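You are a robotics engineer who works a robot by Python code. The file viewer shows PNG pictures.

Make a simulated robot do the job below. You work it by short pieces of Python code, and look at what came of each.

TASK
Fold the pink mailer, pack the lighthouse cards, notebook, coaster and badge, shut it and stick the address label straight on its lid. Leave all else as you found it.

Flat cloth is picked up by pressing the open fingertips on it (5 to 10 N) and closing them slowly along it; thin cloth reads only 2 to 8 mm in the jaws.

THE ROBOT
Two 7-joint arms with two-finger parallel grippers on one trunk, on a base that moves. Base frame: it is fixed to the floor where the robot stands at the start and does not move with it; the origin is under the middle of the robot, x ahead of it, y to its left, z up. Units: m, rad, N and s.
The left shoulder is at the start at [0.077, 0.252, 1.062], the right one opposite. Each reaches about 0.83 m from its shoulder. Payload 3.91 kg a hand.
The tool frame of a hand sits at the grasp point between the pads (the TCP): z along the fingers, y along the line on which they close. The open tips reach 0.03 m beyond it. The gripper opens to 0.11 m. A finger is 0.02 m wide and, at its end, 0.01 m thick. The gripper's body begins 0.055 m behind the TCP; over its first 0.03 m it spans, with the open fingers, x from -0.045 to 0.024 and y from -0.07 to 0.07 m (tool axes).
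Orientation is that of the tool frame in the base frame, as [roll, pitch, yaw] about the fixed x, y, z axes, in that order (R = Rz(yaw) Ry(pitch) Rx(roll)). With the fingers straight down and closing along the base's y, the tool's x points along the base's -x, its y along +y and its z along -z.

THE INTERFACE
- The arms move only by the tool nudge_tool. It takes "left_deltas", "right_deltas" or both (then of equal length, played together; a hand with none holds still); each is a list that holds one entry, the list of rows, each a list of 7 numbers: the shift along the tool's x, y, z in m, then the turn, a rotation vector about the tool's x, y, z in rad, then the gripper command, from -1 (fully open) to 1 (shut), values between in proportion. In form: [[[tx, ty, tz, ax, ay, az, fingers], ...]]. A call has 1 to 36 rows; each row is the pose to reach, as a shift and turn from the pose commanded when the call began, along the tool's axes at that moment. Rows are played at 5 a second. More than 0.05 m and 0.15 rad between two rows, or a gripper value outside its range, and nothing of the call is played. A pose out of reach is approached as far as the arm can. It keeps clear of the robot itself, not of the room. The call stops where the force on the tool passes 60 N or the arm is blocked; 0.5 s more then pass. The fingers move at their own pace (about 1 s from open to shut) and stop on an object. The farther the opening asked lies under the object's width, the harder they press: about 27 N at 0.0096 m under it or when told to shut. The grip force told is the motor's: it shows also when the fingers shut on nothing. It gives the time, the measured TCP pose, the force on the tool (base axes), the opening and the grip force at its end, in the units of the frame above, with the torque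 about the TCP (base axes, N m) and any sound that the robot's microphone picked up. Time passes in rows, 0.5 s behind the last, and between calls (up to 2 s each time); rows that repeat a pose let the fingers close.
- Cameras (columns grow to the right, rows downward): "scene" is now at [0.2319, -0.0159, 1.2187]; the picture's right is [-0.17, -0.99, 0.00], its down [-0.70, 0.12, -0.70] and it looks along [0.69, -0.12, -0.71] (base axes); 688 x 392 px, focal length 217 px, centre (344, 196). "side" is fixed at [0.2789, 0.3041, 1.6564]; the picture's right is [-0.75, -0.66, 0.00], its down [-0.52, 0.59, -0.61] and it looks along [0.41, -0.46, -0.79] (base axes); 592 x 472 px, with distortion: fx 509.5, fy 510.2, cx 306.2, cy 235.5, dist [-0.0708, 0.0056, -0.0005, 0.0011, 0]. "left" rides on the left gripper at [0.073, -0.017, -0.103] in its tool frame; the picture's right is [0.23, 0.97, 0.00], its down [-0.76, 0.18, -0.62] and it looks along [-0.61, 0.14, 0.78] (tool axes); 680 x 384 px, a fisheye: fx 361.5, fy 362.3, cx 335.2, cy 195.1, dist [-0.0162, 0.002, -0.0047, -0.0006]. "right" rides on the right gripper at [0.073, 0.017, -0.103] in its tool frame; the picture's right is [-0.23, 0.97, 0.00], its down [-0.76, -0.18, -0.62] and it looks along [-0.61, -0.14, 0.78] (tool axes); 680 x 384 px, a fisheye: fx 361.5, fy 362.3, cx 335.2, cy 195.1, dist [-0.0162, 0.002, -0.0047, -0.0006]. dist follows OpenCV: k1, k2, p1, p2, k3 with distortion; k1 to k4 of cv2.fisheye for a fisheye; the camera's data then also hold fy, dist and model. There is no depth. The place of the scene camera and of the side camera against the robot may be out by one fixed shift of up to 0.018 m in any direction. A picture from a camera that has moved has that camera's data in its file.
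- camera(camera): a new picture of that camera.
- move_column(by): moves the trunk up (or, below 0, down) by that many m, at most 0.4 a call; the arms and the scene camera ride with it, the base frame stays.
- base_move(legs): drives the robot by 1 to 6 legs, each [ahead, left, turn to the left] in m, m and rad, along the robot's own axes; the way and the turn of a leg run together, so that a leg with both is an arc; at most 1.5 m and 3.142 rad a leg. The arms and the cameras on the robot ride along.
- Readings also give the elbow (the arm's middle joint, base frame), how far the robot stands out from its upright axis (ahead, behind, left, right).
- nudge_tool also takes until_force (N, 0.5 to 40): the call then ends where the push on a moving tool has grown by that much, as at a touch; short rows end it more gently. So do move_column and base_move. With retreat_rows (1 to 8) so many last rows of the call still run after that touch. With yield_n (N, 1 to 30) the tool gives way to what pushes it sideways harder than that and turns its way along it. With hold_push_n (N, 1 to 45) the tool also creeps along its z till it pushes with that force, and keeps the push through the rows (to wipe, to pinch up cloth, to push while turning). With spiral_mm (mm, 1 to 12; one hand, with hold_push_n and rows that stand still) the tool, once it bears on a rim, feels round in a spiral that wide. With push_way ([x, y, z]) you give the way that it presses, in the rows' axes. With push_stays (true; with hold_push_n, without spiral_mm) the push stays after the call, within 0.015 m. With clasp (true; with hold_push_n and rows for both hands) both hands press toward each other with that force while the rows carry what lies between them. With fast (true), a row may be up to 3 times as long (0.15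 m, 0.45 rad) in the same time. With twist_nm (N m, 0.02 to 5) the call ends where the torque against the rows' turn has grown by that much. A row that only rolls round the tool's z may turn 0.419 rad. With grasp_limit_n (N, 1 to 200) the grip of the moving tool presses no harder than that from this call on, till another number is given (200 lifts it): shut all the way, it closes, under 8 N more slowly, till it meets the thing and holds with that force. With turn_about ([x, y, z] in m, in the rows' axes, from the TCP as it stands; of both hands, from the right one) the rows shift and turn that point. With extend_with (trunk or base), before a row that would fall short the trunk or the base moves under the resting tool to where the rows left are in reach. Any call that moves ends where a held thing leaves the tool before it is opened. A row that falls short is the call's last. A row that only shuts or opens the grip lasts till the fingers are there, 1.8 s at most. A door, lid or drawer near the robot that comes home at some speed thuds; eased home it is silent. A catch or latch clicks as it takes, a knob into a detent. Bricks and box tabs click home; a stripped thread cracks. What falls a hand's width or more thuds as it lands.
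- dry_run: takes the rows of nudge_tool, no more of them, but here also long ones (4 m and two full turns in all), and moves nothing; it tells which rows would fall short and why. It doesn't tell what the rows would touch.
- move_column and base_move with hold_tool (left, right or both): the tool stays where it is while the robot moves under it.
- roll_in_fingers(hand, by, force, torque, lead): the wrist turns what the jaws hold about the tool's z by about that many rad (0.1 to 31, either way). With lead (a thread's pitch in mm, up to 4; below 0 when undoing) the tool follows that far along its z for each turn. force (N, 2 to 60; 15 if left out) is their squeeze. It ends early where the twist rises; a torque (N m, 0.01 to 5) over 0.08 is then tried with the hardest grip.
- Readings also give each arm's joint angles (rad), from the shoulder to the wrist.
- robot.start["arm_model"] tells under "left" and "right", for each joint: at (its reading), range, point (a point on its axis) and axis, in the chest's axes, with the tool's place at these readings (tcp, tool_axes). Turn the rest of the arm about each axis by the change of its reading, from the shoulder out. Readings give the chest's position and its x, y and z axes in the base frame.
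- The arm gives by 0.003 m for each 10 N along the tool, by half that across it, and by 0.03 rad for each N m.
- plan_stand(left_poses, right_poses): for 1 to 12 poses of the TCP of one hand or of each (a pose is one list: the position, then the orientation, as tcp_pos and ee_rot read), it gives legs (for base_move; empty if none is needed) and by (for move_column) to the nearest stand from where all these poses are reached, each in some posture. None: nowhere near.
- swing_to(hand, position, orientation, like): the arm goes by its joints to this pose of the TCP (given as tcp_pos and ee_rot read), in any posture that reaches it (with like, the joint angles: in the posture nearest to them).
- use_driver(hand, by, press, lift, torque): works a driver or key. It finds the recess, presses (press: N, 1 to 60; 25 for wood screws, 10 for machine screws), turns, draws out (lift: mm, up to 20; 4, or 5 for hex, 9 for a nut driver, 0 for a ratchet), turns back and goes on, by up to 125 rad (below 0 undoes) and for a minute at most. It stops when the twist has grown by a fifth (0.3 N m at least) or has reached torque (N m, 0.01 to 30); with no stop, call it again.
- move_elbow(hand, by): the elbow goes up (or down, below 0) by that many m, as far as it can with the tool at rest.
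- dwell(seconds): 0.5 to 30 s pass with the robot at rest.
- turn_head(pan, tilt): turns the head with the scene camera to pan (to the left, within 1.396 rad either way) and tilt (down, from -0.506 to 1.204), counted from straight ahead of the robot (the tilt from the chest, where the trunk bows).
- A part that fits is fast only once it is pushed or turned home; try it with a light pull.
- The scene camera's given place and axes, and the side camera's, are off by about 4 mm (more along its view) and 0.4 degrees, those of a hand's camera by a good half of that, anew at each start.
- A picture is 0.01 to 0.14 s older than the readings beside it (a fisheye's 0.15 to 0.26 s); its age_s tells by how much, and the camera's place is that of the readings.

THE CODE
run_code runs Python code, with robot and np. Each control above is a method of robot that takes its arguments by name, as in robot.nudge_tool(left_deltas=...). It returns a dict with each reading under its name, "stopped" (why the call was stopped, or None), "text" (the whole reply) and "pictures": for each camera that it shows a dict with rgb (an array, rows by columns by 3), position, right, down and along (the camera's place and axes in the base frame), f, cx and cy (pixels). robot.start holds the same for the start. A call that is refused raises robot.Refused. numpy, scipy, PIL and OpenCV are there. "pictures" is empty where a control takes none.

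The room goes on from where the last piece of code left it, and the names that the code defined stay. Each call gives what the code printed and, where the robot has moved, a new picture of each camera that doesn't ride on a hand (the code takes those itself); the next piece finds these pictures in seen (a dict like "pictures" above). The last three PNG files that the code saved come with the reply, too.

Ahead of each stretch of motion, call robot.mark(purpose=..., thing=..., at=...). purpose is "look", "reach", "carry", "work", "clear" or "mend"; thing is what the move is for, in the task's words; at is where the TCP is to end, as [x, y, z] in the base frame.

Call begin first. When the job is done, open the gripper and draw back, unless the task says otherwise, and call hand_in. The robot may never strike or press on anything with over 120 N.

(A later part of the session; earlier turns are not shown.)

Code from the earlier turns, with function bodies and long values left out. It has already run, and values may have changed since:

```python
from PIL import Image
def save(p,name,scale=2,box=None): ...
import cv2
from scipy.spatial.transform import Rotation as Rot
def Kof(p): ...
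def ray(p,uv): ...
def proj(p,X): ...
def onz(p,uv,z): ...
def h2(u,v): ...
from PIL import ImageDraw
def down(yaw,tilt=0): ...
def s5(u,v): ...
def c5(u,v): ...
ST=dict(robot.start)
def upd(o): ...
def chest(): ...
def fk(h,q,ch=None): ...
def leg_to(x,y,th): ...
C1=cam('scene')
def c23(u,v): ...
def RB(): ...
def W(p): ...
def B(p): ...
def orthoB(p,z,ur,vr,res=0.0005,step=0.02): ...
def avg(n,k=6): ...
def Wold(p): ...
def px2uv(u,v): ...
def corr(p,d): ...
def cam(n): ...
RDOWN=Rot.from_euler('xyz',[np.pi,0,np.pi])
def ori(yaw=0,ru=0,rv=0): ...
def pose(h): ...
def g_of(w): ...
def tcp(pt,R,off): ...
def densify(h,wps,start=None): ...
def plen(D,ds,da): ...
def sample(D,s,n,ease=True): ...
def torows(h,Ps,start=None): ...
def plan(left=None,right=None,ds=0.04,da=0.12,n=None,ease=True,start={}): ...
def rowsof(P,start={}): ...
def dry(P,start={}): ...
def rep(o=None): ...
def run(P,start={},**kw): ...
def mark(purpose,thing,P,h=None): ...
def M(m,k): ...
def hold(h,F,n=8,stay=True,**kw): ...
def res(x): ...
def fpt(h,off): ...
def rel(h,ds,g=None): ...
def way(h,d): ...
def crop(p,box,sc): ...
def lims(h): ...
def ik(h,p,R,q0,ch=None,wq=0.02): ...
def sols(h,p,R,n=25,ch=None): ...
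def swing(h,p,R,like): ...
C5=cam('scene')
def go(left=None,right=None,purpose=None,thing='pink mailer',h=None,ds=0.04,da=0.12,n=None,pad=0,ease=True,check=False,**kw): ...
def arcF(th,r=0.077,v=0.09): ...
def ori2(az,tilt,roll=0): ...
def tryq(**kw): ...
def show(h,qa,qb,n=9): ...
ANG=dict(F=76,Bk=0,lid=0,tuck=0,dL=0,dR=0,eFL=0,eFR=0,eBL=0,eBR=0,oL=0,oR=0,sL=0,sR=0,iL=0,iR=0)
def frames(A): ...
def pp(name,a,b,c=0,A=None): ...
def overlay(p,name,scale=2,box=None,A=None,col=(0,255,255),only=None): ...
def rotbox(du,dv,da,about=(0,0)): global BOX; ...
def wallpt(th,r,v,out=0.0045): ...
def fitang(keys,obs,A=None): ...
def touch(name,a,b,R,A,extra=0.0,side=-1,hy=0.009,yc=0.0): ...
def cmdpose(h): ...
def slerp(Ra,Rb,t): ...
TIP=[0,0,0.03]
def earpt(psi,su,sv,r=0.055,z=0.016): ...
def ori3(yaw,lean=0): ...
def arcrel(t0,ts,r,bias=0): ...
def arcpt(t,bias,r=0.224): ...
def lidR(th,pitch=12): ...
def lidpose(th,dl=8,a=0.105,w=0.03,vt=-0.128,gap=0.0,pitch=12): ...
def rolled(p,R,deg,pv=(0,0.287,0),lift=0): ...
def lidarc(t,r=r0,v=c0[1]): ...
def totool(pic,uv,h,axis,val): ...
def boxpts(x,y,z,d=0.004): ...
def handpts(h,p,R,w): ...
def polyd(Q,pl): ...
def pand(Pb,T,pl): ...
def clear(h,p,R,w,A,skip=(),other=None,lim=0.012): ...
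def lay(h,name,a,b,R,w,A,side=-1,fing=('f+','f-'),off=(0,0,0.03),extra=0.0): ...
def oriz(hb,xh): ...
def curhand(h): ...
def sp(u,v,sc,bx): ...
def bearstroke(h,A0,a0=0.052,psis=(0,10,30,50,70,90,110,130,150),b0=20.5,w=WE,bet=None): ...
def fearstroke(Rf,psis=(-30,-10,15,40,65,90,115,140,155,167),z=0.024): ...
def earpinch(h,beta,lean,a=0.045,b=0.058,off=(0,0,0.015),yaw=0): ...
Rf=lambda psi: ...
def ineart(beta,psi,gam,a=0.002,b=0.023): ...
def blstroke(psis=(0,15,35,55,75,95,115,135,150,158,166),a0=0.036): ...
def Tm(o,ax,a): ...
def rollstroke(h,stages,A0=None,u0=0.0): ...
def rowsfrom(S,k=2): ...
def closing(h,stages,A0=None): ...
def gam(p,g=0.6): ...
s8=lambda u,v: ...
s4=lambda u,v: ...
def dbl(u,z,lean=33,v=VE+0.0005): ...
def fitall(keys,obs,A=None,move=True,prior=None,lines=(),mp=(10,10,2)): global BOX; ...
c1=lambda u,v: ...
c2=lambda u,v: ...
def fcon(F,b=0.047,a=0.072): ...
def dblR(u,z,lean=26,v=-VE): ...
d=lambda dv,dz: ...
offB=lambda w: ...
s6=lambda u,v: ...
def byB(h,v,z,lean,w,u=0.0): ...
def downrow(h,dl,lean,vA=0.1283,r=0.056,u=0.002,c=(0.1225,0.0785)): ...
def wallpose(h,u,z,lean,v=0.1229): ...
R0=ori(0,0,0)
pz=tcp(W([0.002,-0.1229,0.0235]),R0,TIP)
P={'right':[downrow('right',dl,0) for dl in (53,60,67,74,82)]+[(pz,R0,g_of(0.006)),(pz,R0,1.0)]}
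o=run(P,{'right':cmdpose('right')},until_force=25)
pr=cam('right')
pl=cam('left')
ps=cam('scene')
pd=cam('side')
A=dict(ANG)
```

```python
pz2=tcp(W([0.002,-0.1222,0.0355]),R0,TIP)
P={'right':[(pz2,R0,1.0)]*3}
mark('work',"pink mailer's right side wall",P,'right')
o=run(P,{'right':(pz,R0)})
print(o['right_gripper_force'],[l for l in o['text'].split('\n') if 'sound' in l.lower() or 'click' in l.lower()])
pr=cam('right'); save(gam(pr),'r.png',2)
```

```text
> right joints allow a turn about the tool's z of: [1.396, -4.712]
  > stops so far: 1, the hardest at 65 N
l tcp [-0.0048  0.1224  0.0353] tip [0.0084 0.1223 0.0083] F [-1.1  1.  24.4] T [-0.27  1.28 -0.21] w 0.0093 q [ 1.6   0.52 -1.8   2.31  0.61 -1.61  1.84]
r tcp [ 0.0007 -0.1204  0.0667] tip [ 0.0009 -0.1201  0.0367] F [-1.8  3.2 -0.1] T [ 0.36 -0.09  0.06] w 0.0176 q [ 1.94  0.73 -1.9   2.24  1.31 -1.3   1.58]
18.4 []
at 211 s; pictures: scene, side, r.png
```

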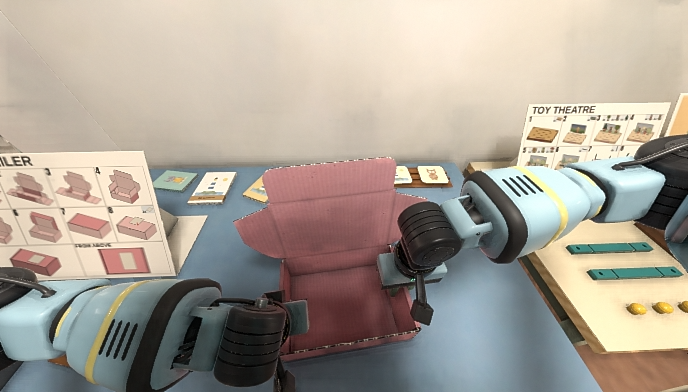

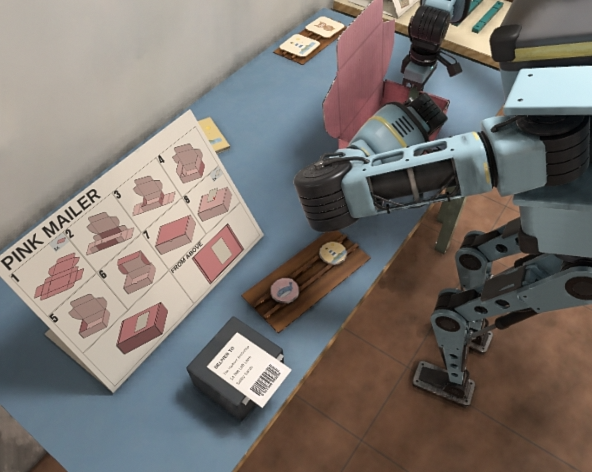

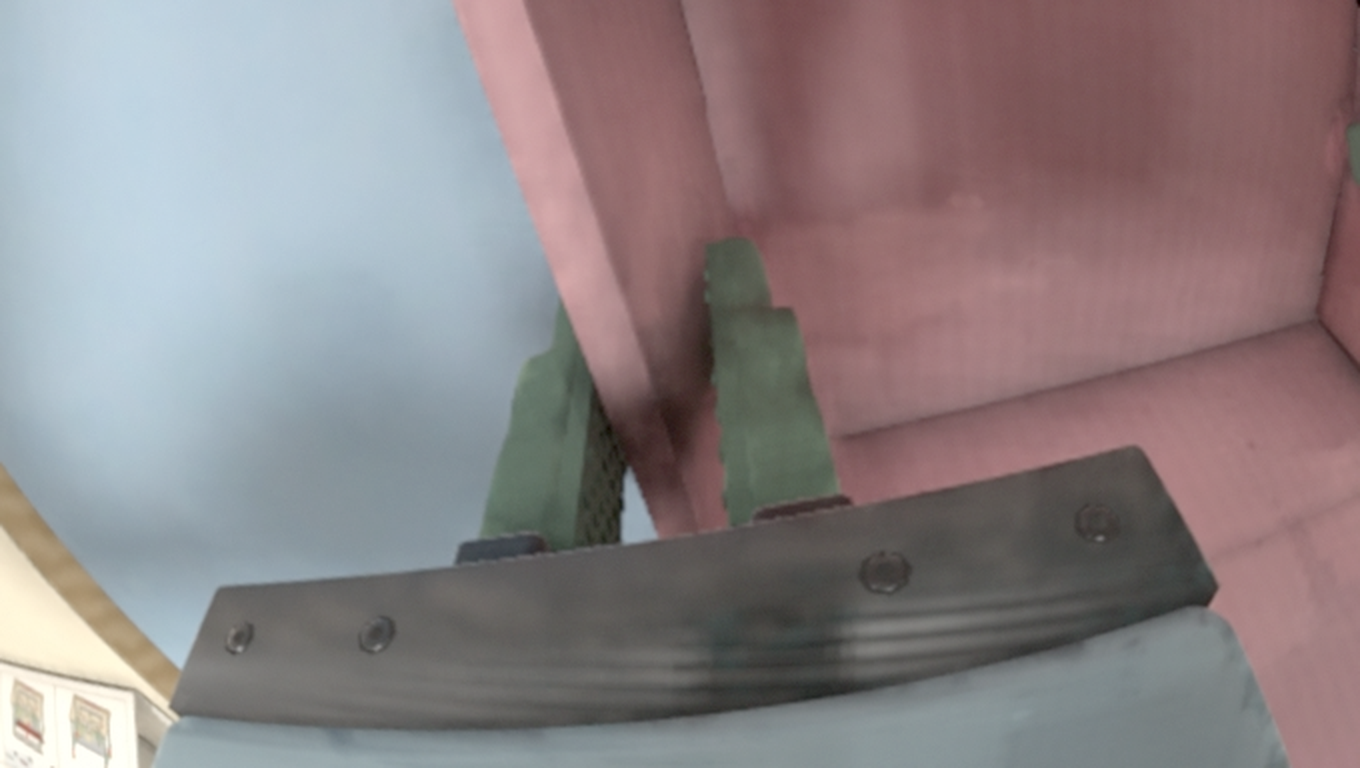

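```python
def wz(z,w,vA=0.1290,u=0.002): return (tcp(W([u,-(vA-w/2),z]),R0,TIP),R0,g_of(w))
pz3=tcp(W([0.002,-0.1229,0.012]),R0,TIP)
P={'right':[wz(0.036,0.027),wz(0.025,0.028),wz(0.012,0.028),wz(0.012,0.018,0.1283),(pz3,R0,g_of(0.006)),(pz3,R0,1.0),(pz3,R0,1.0)]}
mark('work',"pink mailer's right side wall",P,'right')
o=run(P,{'right':(pz2,R0)},until_force=25)
print(o['stopped'],o['right_gripper_force'],[l for l in o['text'].split('\n') if 'sound' in l.lower() or 'click' in l.lower()])
pr=cam('right'); save(gam(pr),'r.png',2)
```

```text
> right joints allow a turn about the tool's z of: [1.396, -4.712]
  > stops so far: 1, the hardest at 65 N
l tcp [-0.0046  0.122   0.0354] tip [0.0085 0.1221 0.0084] F [ 0.2  1.1 26.2] T [-0.07  1.17 -0.15] w 0.0093 q [ 1.6   0.51 -1.8   2.3   0.61 -1.62  1.84]
r tcp [ 0.0032 -0.1243  0.0459] tip [ 0.0033 -0.1244  0.0159] F [ 1.1 -3.1  7.8] T [-0.09  0.03  0.08] w 0.009 q [ 1.9   0.73 -1.92  2.21  1.26 -1.29  1.57]
None 27.5 []
at 214 s; pictures: scene, side, r.png
```

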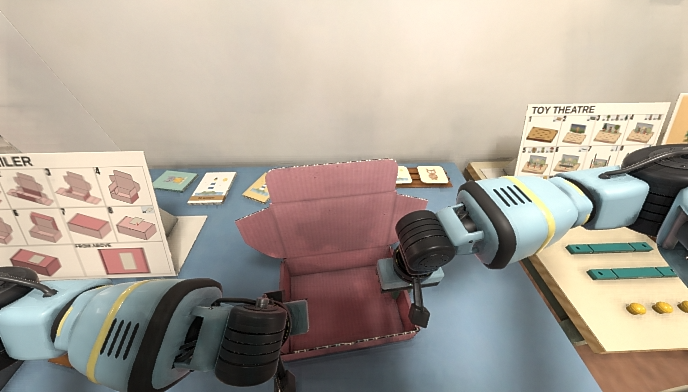

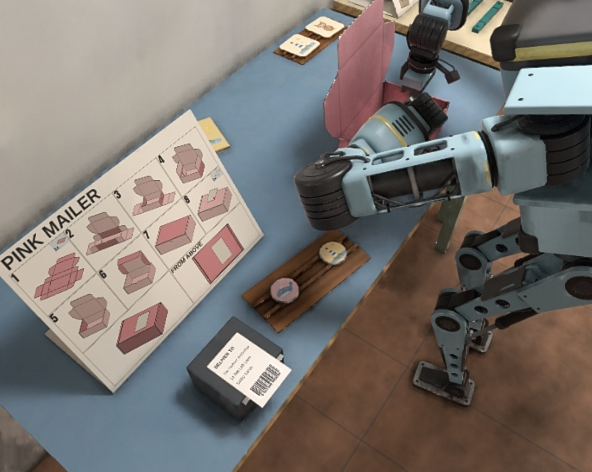

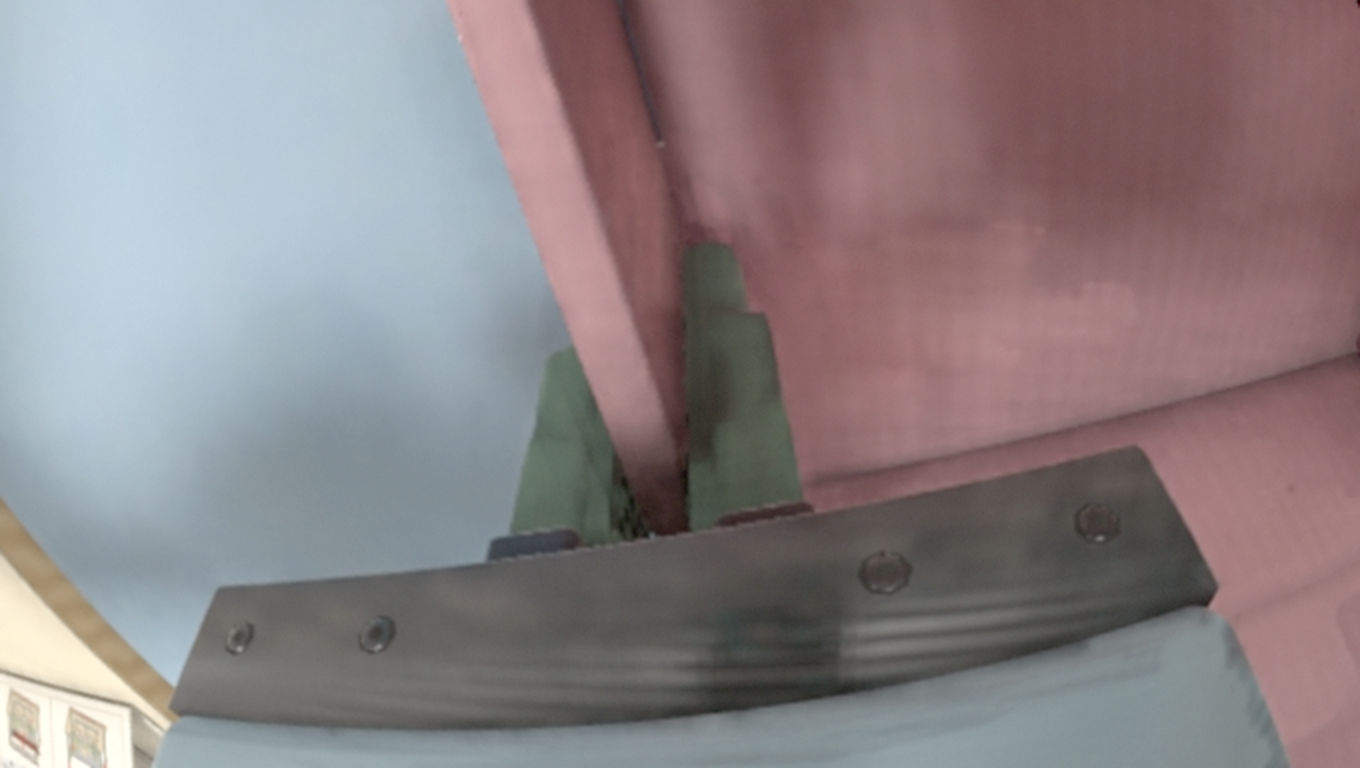

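```python
pw,Rw_=wallpose('right',0.020,0.015,28,v=0.1238)
print(clear('right',pw,Rw_,0.009,dict(ANG,oR=90,sR=90,iR=90,Bk=87,lid=-3),other=curhand('left')))
o=go(right=[(pw,Rw_,1.0)],purpose='work',thing="pink mailer's right side wall",da=0.1,grasp_limit_n=9)
print([l for l in o['text'].split('\n') if 'sound' in l.lower() or 'click' in l.lower()])
```

```text
{'f+/eFR': 2, 'f+/eBR': 2, 'f+/oR': 6, 'f+/sR': 0, 'f+/iR': 0, 'f-/eFR': 4, 'f-/eBR': 4, 'f-/oR': 1, 'f-/sR': 2, 'f-/iR': 7, 'body/eFR': 7, 'body/oR': 5, 'body/sR': 3, 'body/iR': 5}
  > right joints allow a turn about the tool's z of: [2.793, -5.411]
  > stops so far: 1, the hardest at 65 N
l tcp [-0.0046  0.1217  0.0354] tip [0.0085 0.1216 0.0084] F [ 0.2 -1.4 23.6] T [-0.09  1.32 -0.32] w 0.0093 q [ 1.61  0.51 -1.8   2.31  0.61 -1.61  1.84]
r tcp [ 0.0067 -0.1258  0.0439] tip [ 0.0205 -0.1258  0.0173] F [ 2.4 -1.9  4.6] T [-0.02  0.31  0.11] w 0.0094 q [ 1.84  0.7  -2.05  2.42  0.59 -1.45  1.95]
[]
at 215 s; pictures: scene, side
```

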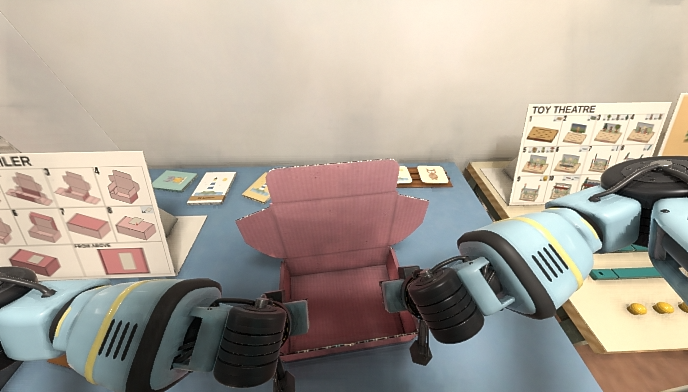

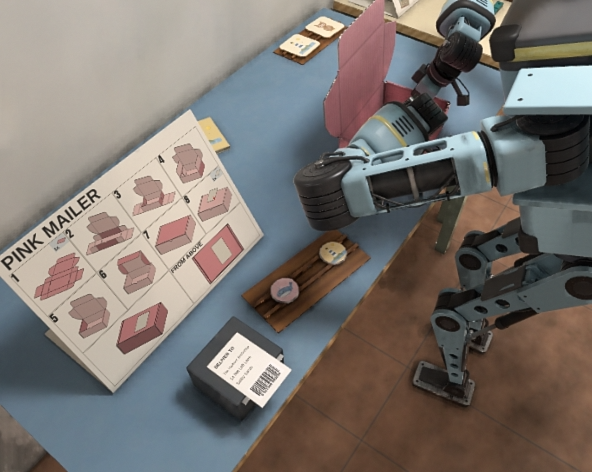

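```python
robot.mark(purpose='work',thing="pink mailer's right side wall",at=[float(x) for x in pose('right')[0]-[0,0,0.008]])
o=hold('right',40,n=8,stay=False,push_way=way('right',[0,0,-1]))
print(o['text'][:300]); print([l for l in o['text'].split('\n') if 'sound' in l.lower() or 'click' in l.lower()])
pr=cam('right'); save(gam(pr),'r.png',2)
```

```text
> right joints allow a turn about the tool's z of: [2.793, -5.411]
  > heard: click, click
  > stops so far: 1, the hardest at 65 N
l tcp [-0.0047  0.1218  0.0354] tip [0.0084 0.1217 0.0084] F [ 2.8 -2.5 24.8] T [-0.07  1.34 -0.28] w 0.0093 q [ 1.61  0.51 -1.8   2.3   0.61 -1.61  1.83]
r tcp [ 0.0058 -0.1249  0.0368] tip [ 0.0192 -0.125   0.01  ] F [ 2.3 -7.9 39.2] T [-0.27  1.24 -0.04] w 0.0095 q [ 1.82  0.7  -2.04  2.4   0.59 -1.44  1.94]
time_s: 217.3
left_tcp_pos: [0.7155, -0.4213, 0.8387]
left_ee_rot: [-3.133, 0.452, -2.921]
left_contact_force: [3.3, -1.9, 24.8]
left_mean force: [2.11, -1.25, 24.23]
left_wrist_torque: [-0.34, 1.3, -0.28]
left_width: 0.0093
left_gripper_force: 7.5
left_joint angles: [1.606, 0.513, -1.798, 2.304, 0.
['heard: click, click']
at 217 s; pictures: scene, side, r.png
```

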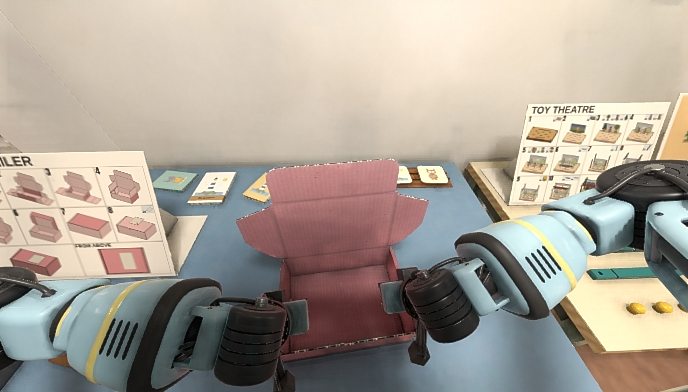

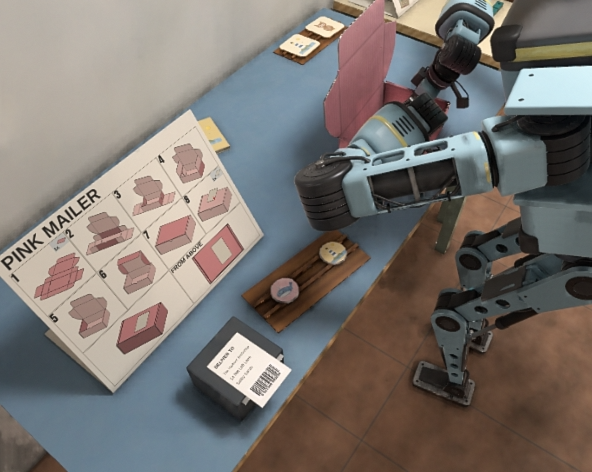

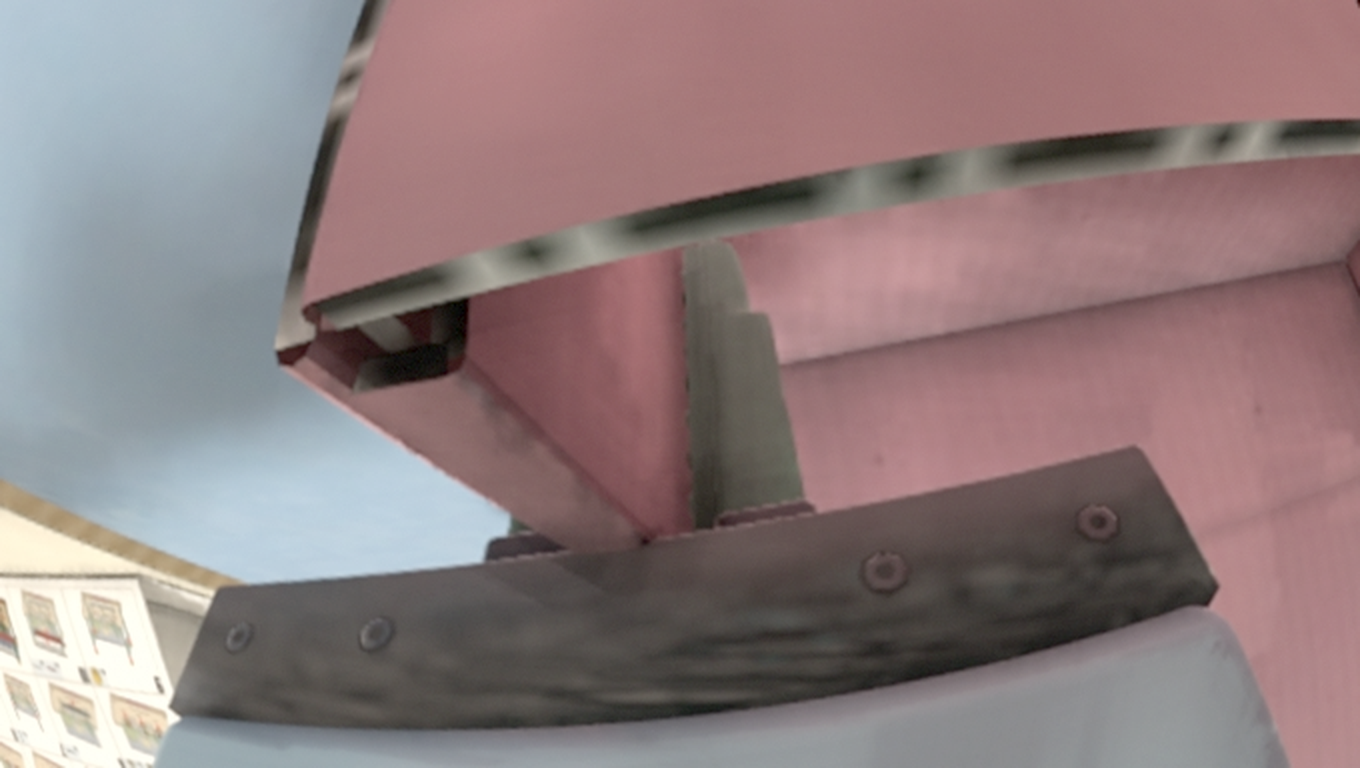

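```python
ANG.update(oR=90,sR=90,iR=90,Bk=87,lid=-3)
ps=cam('scene'); pd=cam('side')
save(ps,'s.png',10,(145,155,285,220)); save(ps,'s2.png',12,(380,155,470,200)); save(pd,'d.png',12,(265,5,355,75))
pics=[k for k,v in globals().items() if isinstance(v,dict) and 'rgb' in v]
for k in pics:
    v=globals()[k]; print(k,v['rgb'].shape,np.round(v['position'],3),np.round(v['along'],2))
```

```text
L0 (384, 680, 3) [0.456 0.064 1.163] [ 0.61  0.14 -0.78]
S0 (472, 592, 3) [0.279 0.304 1.656] [ 0.41 -0.46 -0.79]
C0 (392, 688, 3) [ 0.232 -0.016  1.219] [ 0.69 -0.12 -0.71]
L1 (384, 680, 3) [ 0.698 -0.447  1.162] [ 0.56  0.28 -0.78]
C1 (392, 688, 3) [ 0.497 -0.579  1.219] [ 0.7   0.05 -0.71]
L2 (384, 680, 3) [ 0.663 -0.524  0.954] [ 0.55  0.29 -0.78]
C2 (392, 688, 3) [ 0.504 -0.577  1.212] [ 0.69  0.05 -0.72]
L2b (384, 680, 3) [ 0.663 -0.524  0.954] [ 0.55  0.29 -0.78]
R2b (384, 680, 3) [ 0.646 -0.736  0.96 ] [ 0.01  0.63 -0.78]
c (384, 680, 3) [ 0.644 -0.737  0.962] [ 0.01  0.63 -0.78]
L3 (384, 680, 3) [ 0.661 -0.524  0.936] [ 0.55  0.29 -0.78]
L4 (384, 680, 3) [ 0.666 -0.522  0.934] [ 0.55  0.29 -0.78]
C4 (392, 688, 3) [ 0.499 -0.572  1.21 ] [ 0.7   0.05 -0.72]
S4 (472, 592, 3) [0.279 0.311 1.65 ] [ 0.41 -0.46 -0.79]
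R5 (384, 680, 3) [ 0.598 -0.747  1.   ] [ 0.13  0.66 -0.74]
C5 (392, 688, 3) [ 0.462 -0.581  1.32 ] [ 0.7   0.05 -0.72]
L5 (384, 680, 3) [ 0.629 -0.531  0.935] [ 0.56  0.29 -0.78]
pl (384, 680, 3) [ 0.614 -0.459  0.901] [ 0.83  0.33 -0.45]
C6 (392, 688, 3) [ 0.462 -0.581  1.32 ] [ 0.7   0.05 -0.72]
R6 (384, 680, 3) [ 0.767 -0.693  0.935] [-0.02  0.63 -0.78]
L7 (384, 680, 3) [ 0.418 -0.463  0.945] [ 0.47 -0.29 -0.83]
C7 (392, 688, 3) [ 0.385 -0.6    1.32 ] [ 0.7   0.05 -0.71]
S8 (472, 592, 3) [0.279 0.311 1.65 ] [ 0.41 -0.46 -0.79]
C8 (392, 688, 3) [ 0.384 -0.6    1.32 ] [ 0.7   0.05 -0.71]
L8 (384, 680, 3) [ 0.629 -0.411  0.944] [ 0.28 -0.63 -0.72]
S9 (472, 592, 3) [0.279 0.311 1.65 ] [ 0.41 -0.46 -0.79]
C9 (392, 688, 3) [ 0.581 -0.553  1.319] [ 0.7   0.05 -0.71]
L9 (384, 680, 3) [ 0.655 -0.462  0.934] [ 0.27 -0.56 -0.78]
R9 (384, 680, 3) [ 0.965 -0.759  0.899] [ 0.45  0.87 -0.2 ]
pr (384, 680, 3) [ 0.661 -0.665  0.897] [ 0.9   0.04 -0.43]
ps (392, 688, 3) [ 0.58  -0.554  1.32 ] [ 0.7   0.05 -0.71]
pc (392, 688, 3) [ 0.58  -0.553  1.321] [ 0.7   0.05 -0.71]
pd (472, 592, 3) [0.279 0.311 1.65 ] [ 0.41 -0.46 -0.79]
at 217 s; pictures: s.png, s2.png, d.png
```

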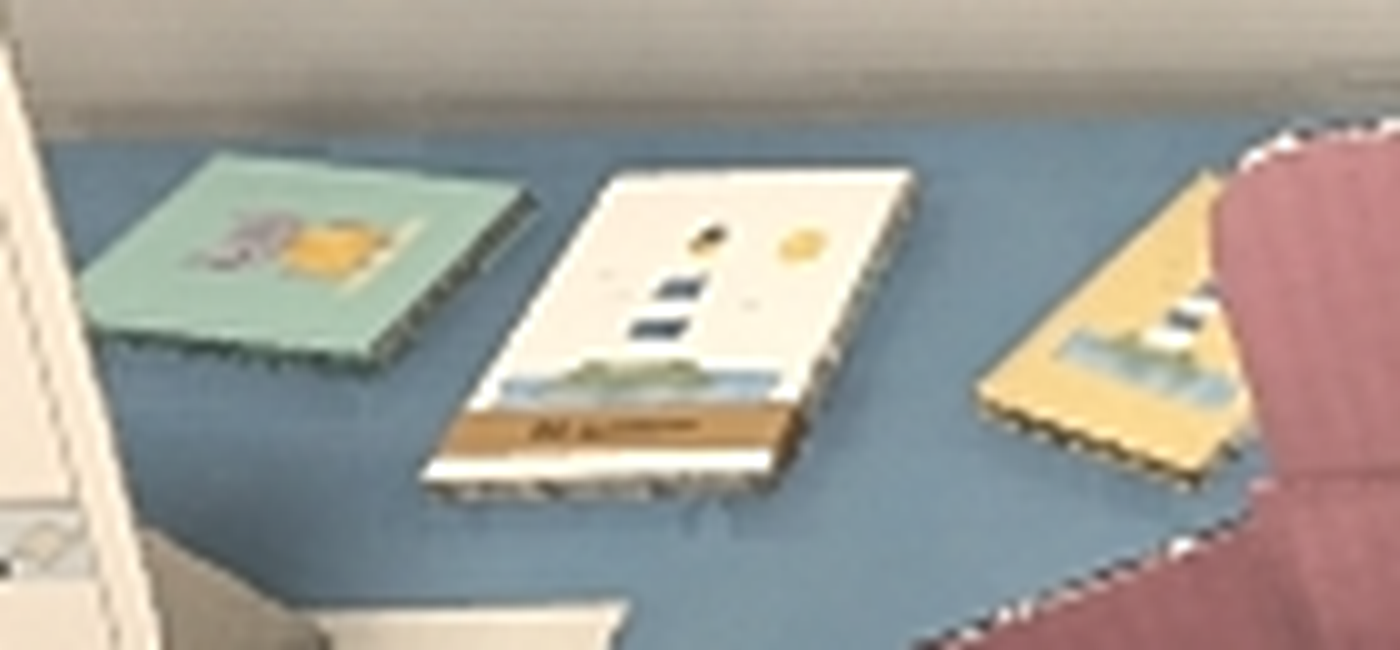

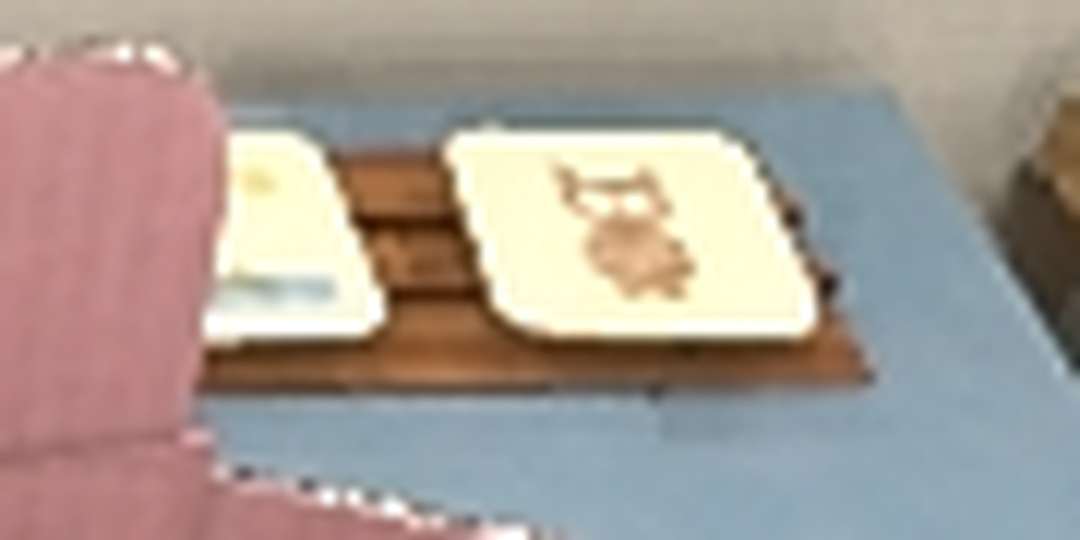

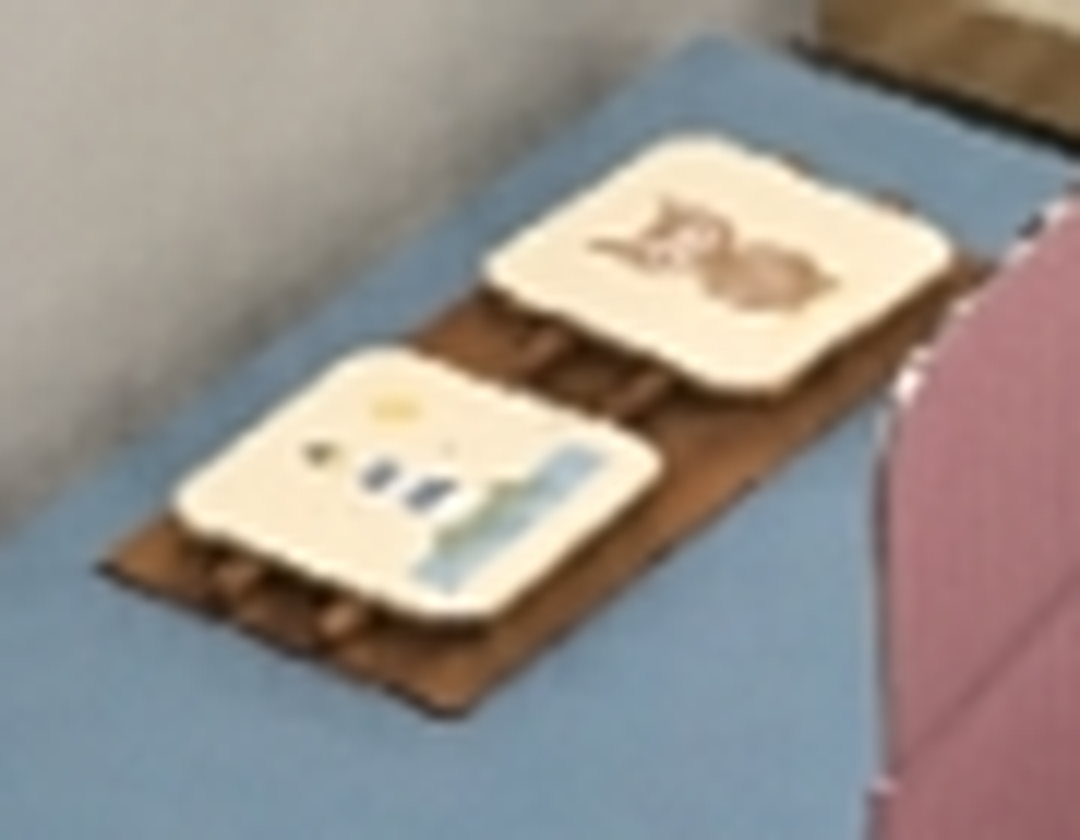

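```python
def ortho(p,x0,x1,y0,y1,z,res=0.0005):
    xs=np.arange(x1,x0,-res); ys=np.arange(y1,y0,-res); X,Y=np.meshgrid(xs,ys,indexing='ij')
    uv=proj(p,np.c_[X.ravel(),Y.ravel(),np.full(X.size,z)]).reshape(*X.shape,2).astype(np.float32)
    im=cv2.remap(p['rgb'],uv[...,0],uv[...,1],cv2.INTER_CUBIC); im=Image.fromarray(im); d=ImageDraw.Draw(im)
    for x in np.arange(np.ceil(x0/0.05)*0.05,x1,0.05):
        r=(x1-x)/res; d.line([(0,r),(im.width,r)],fill=(255,0,0)); d.text((2,r+1),'%.2f'%x,fill=(255,0,0))
    for y in np.arange(np.ceil(y0/0.05)*0.05,y1,0.05):
        c=(y1-y)/res; d.line([(c,0),(c,im.height)],fill=(255,0,0)); d.text((c+2,2),'%.2f'%y,fill=(255,0,0))
    return im
def stack(ims,name,hor=True):
    Wd=sum(i.width for i in ims) if hor else max(i.width for i in ims); H=max(i.height for i in ims) if hor else sum(i.height for i in ims)
    o=Image.new('RGB',(Wd,H)); x=0
    for i in ims: o.paste(i,(x,0) if hor else (0,x)); x+=i.width if hor else i.height
    o.save(name)
stack([ortho(p,0.98,1.26,-0.36,0.12,0.812) for p in (ps,C1)],'a.png',False)
stack([ortho(p,0.98,1.26,-0.36,0.12,0.812) for p in (C5,pd)],'b.png',False)
stack([ortho(p,1.1,1.32,-0.95,-0.62,0.818) for p in (ps,C1,pd)],'c.png',False)
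```

```text
at 217 s; pictures: a.png, b.png, c.png
```

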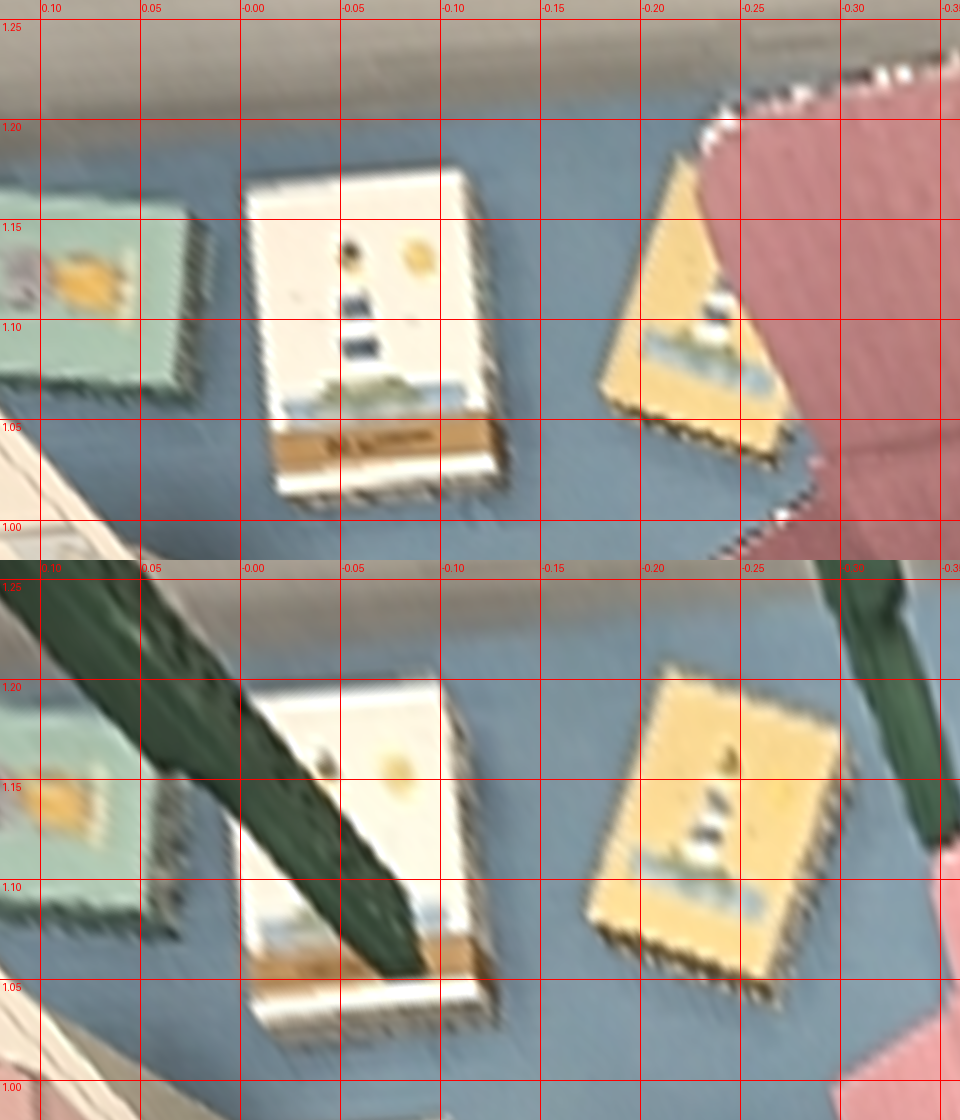

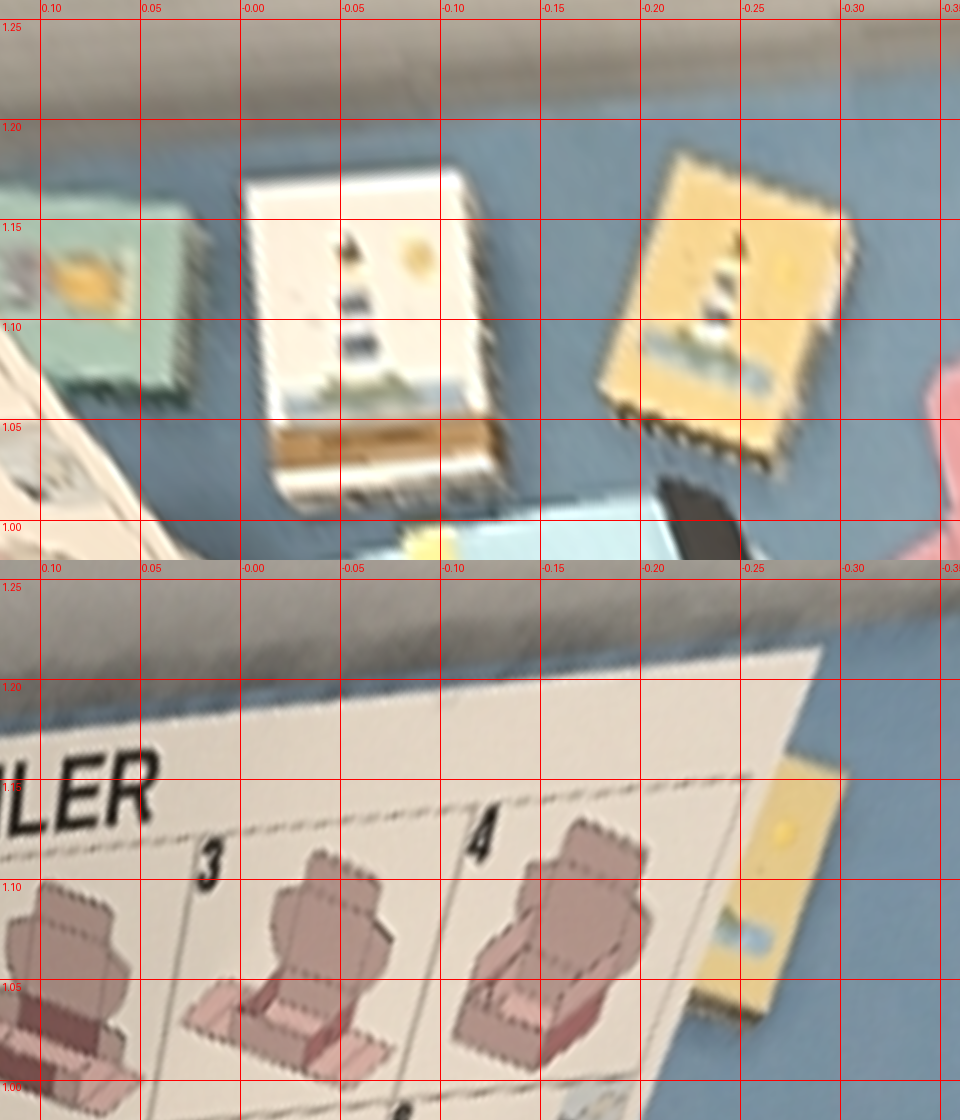

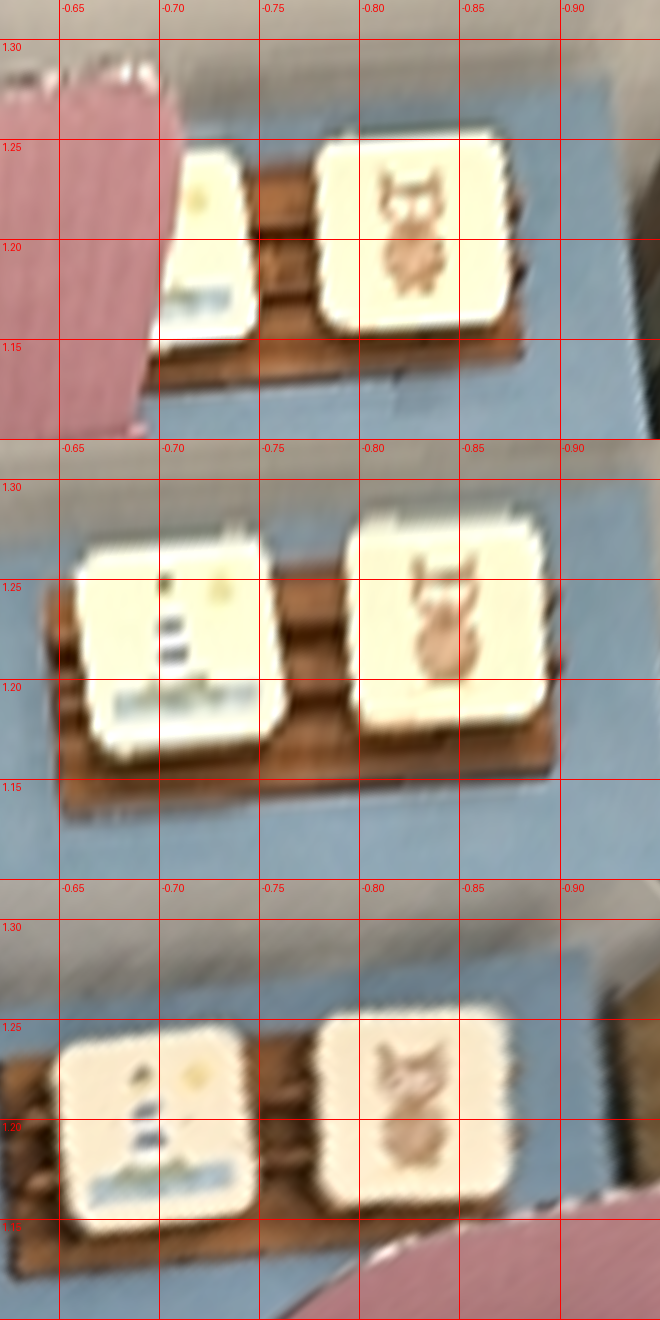

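```python
for k in ['chest position','chest axes','robot x, y, heading','stands out','trunk travel left (down, up)']: print(k,robot.start.get(k))
save(pd,'d.png',4,(380,150,592,440))
```

```text
chest position [0.0603, -0.0005, 1.0723]
chest axes [[0.8457, 0.0, -0.5337], [0.0, 1.0, 0.0], [0.5337, 0.0, 0.8457]]
robot x, y, heading [0.0023, 0.0024, 0.002]
stands out [0.58, 0.311, 0.408, 0.604]
trunk travel left (down, up) [-0.325, 0.189]
at 217 s; pictures: d.png
```

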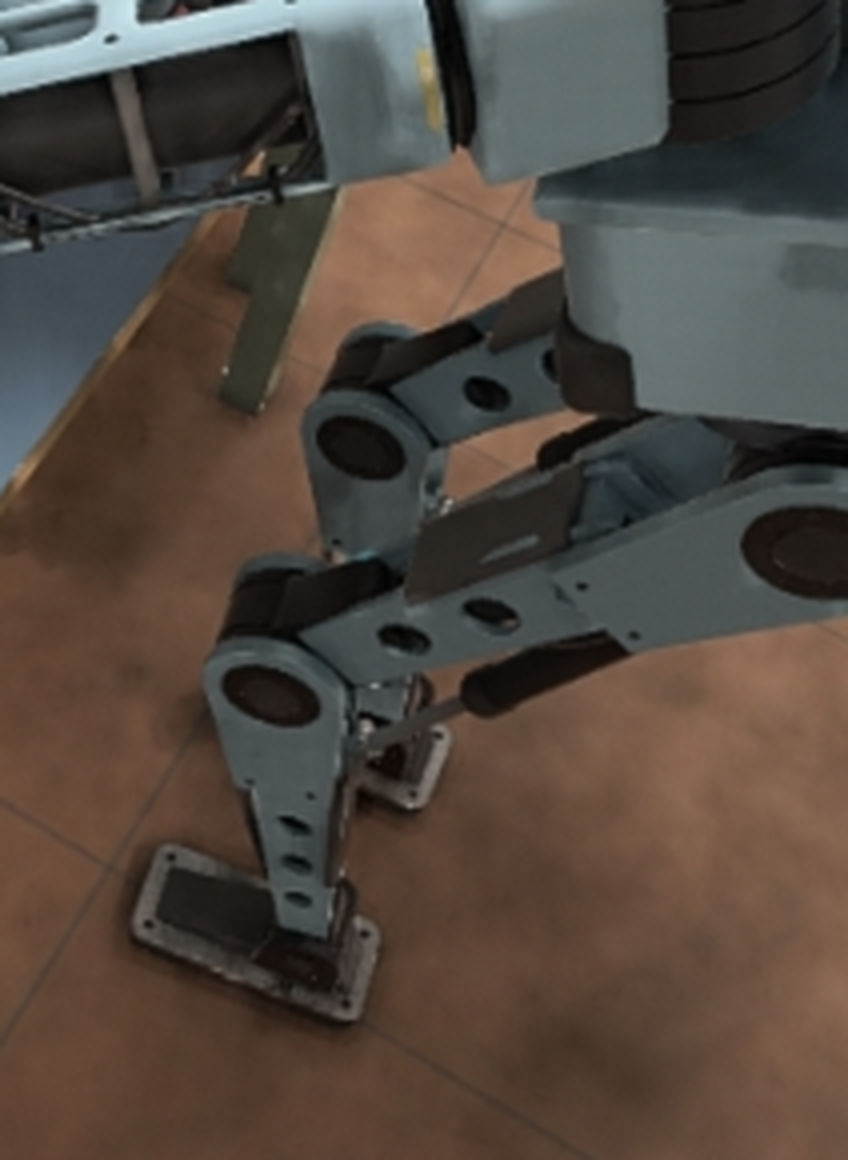

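```python
x0,y0,t0=ST['robot x, y, heading']; Rr=Rot.from_euler('z',t0); o0=np.array([x0,y0,0])
def onside(uv,yr):
    d=Rr.inv().apply(ray(pd,sp(*uv,4,(380,150)))[0]); c=Rr.inv().apply(pd['position']-o0); return (c+d*(yr-c[1])/d[1]).round(3)
print('foot',[Rr.inv().apply(onz(pd,sp(*uv,4,(380,150)),0.01)[0]-o0).round(3) for uv in [(135,935),(165,848),(355,1018),(378,925)]])
for nm,uv in [('torso low front',(562,400)),('torso upper front',(540,200)),('knee front',(205,680)),('thigh guard',(412,595)),('thigh guard top',(585,470)),('hip',(810,550))]:
    print(nm,[onside(uv,y) for y in (0.10,0.14,0.18)])
R_=ori(0,0,0)
def pz_(p,R): return [float(x) for x in p]+[float(x) for x in R.as_euler('xyz')]
def oriW(yaw,lean=0): 
    "base frame: yaw (deg) of the hand about z, lean (deg) of its top toward the camera's side"
    return Rot.from_euler('z',yaw,degrees=True)*Rot.from_euler('y',-lean,degrees=True)*RDOWN
for ln in (0,15,30):
    print(ln,robot.plan_stand(right_poses=[pz_([1.095,-0.065,0.833],oriW(6,ln))])['text'][:300])
    print(ln,robot.plan_stand(left_poses=[pz_([1.095,-0.065,0.833],oriW(6,ln))])['text'][:300])
```

```text
foot [array([0.09 , 0.159, 0.01 ]), array([0.095, 0.073, 0.01 ]), array([-0.097,  0.143,  0.01 ]), array([-0.09 ,  0.057,  0.01 ])]
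torso low front [array([-0.004,  0.1  ,  0.755]), array([0.001, 0.14 , 0.8  ]), array([0.007, 0.18 , 0.845])]
torso upper front [array([0.052, 0.1  , 0.89 ]), array([0.055, 0.14 , 0.928]), array([0.058, 0.18 , 0.966])]
knee front [array([0.117, 0.1  , 0.335]), array([0.117, 0.14 , 0.4  ]), array([0.116, 0.18 , 0.466])]
thigh guard [array([0.018, 0.1  , 0.531]), array([0.022, 0.14 , 0.587]), array([0.027, 0.18 , 0.643])]
thigh guard top [array([-0.034,  0.1  ,  0.707]), array([-0.027,  0.14 ,  0.754]), array([-0.019,  0.18 ,  0.801])]
hip [array([-0.158,  0.1  ,  0.713]), array([-0.145,  0.14 ,  0.76 ]), array([-0.132,  0.18 ,  0.807])]
0 legs: [[0.225, 0.45, 0.0], [0.0, 0.0, 0.262]]
by: 0.0
0 legs: [[0.225, 0.15, 0.0], [0.0, 0.0, -0.262]]
by: 0.0
15 legs: [[0.225, 0.375, 0.0], [0.0, 0.0, 0.262]]
by: 0.0
15 legs: [[0.15, 0.075, 0.0], [0.0, 0.0, -0.262]]
by: 0.0
30 legs: [[0.225, 0.3, 0.0], [0.0, 0.0, 0.262]]
by: 0.0
30 legs: [[0.15, 0.0, 0.0], [0.0, 0.0, -0.262]]
by: 0.0
at 217 s; pictures: scene, side
```

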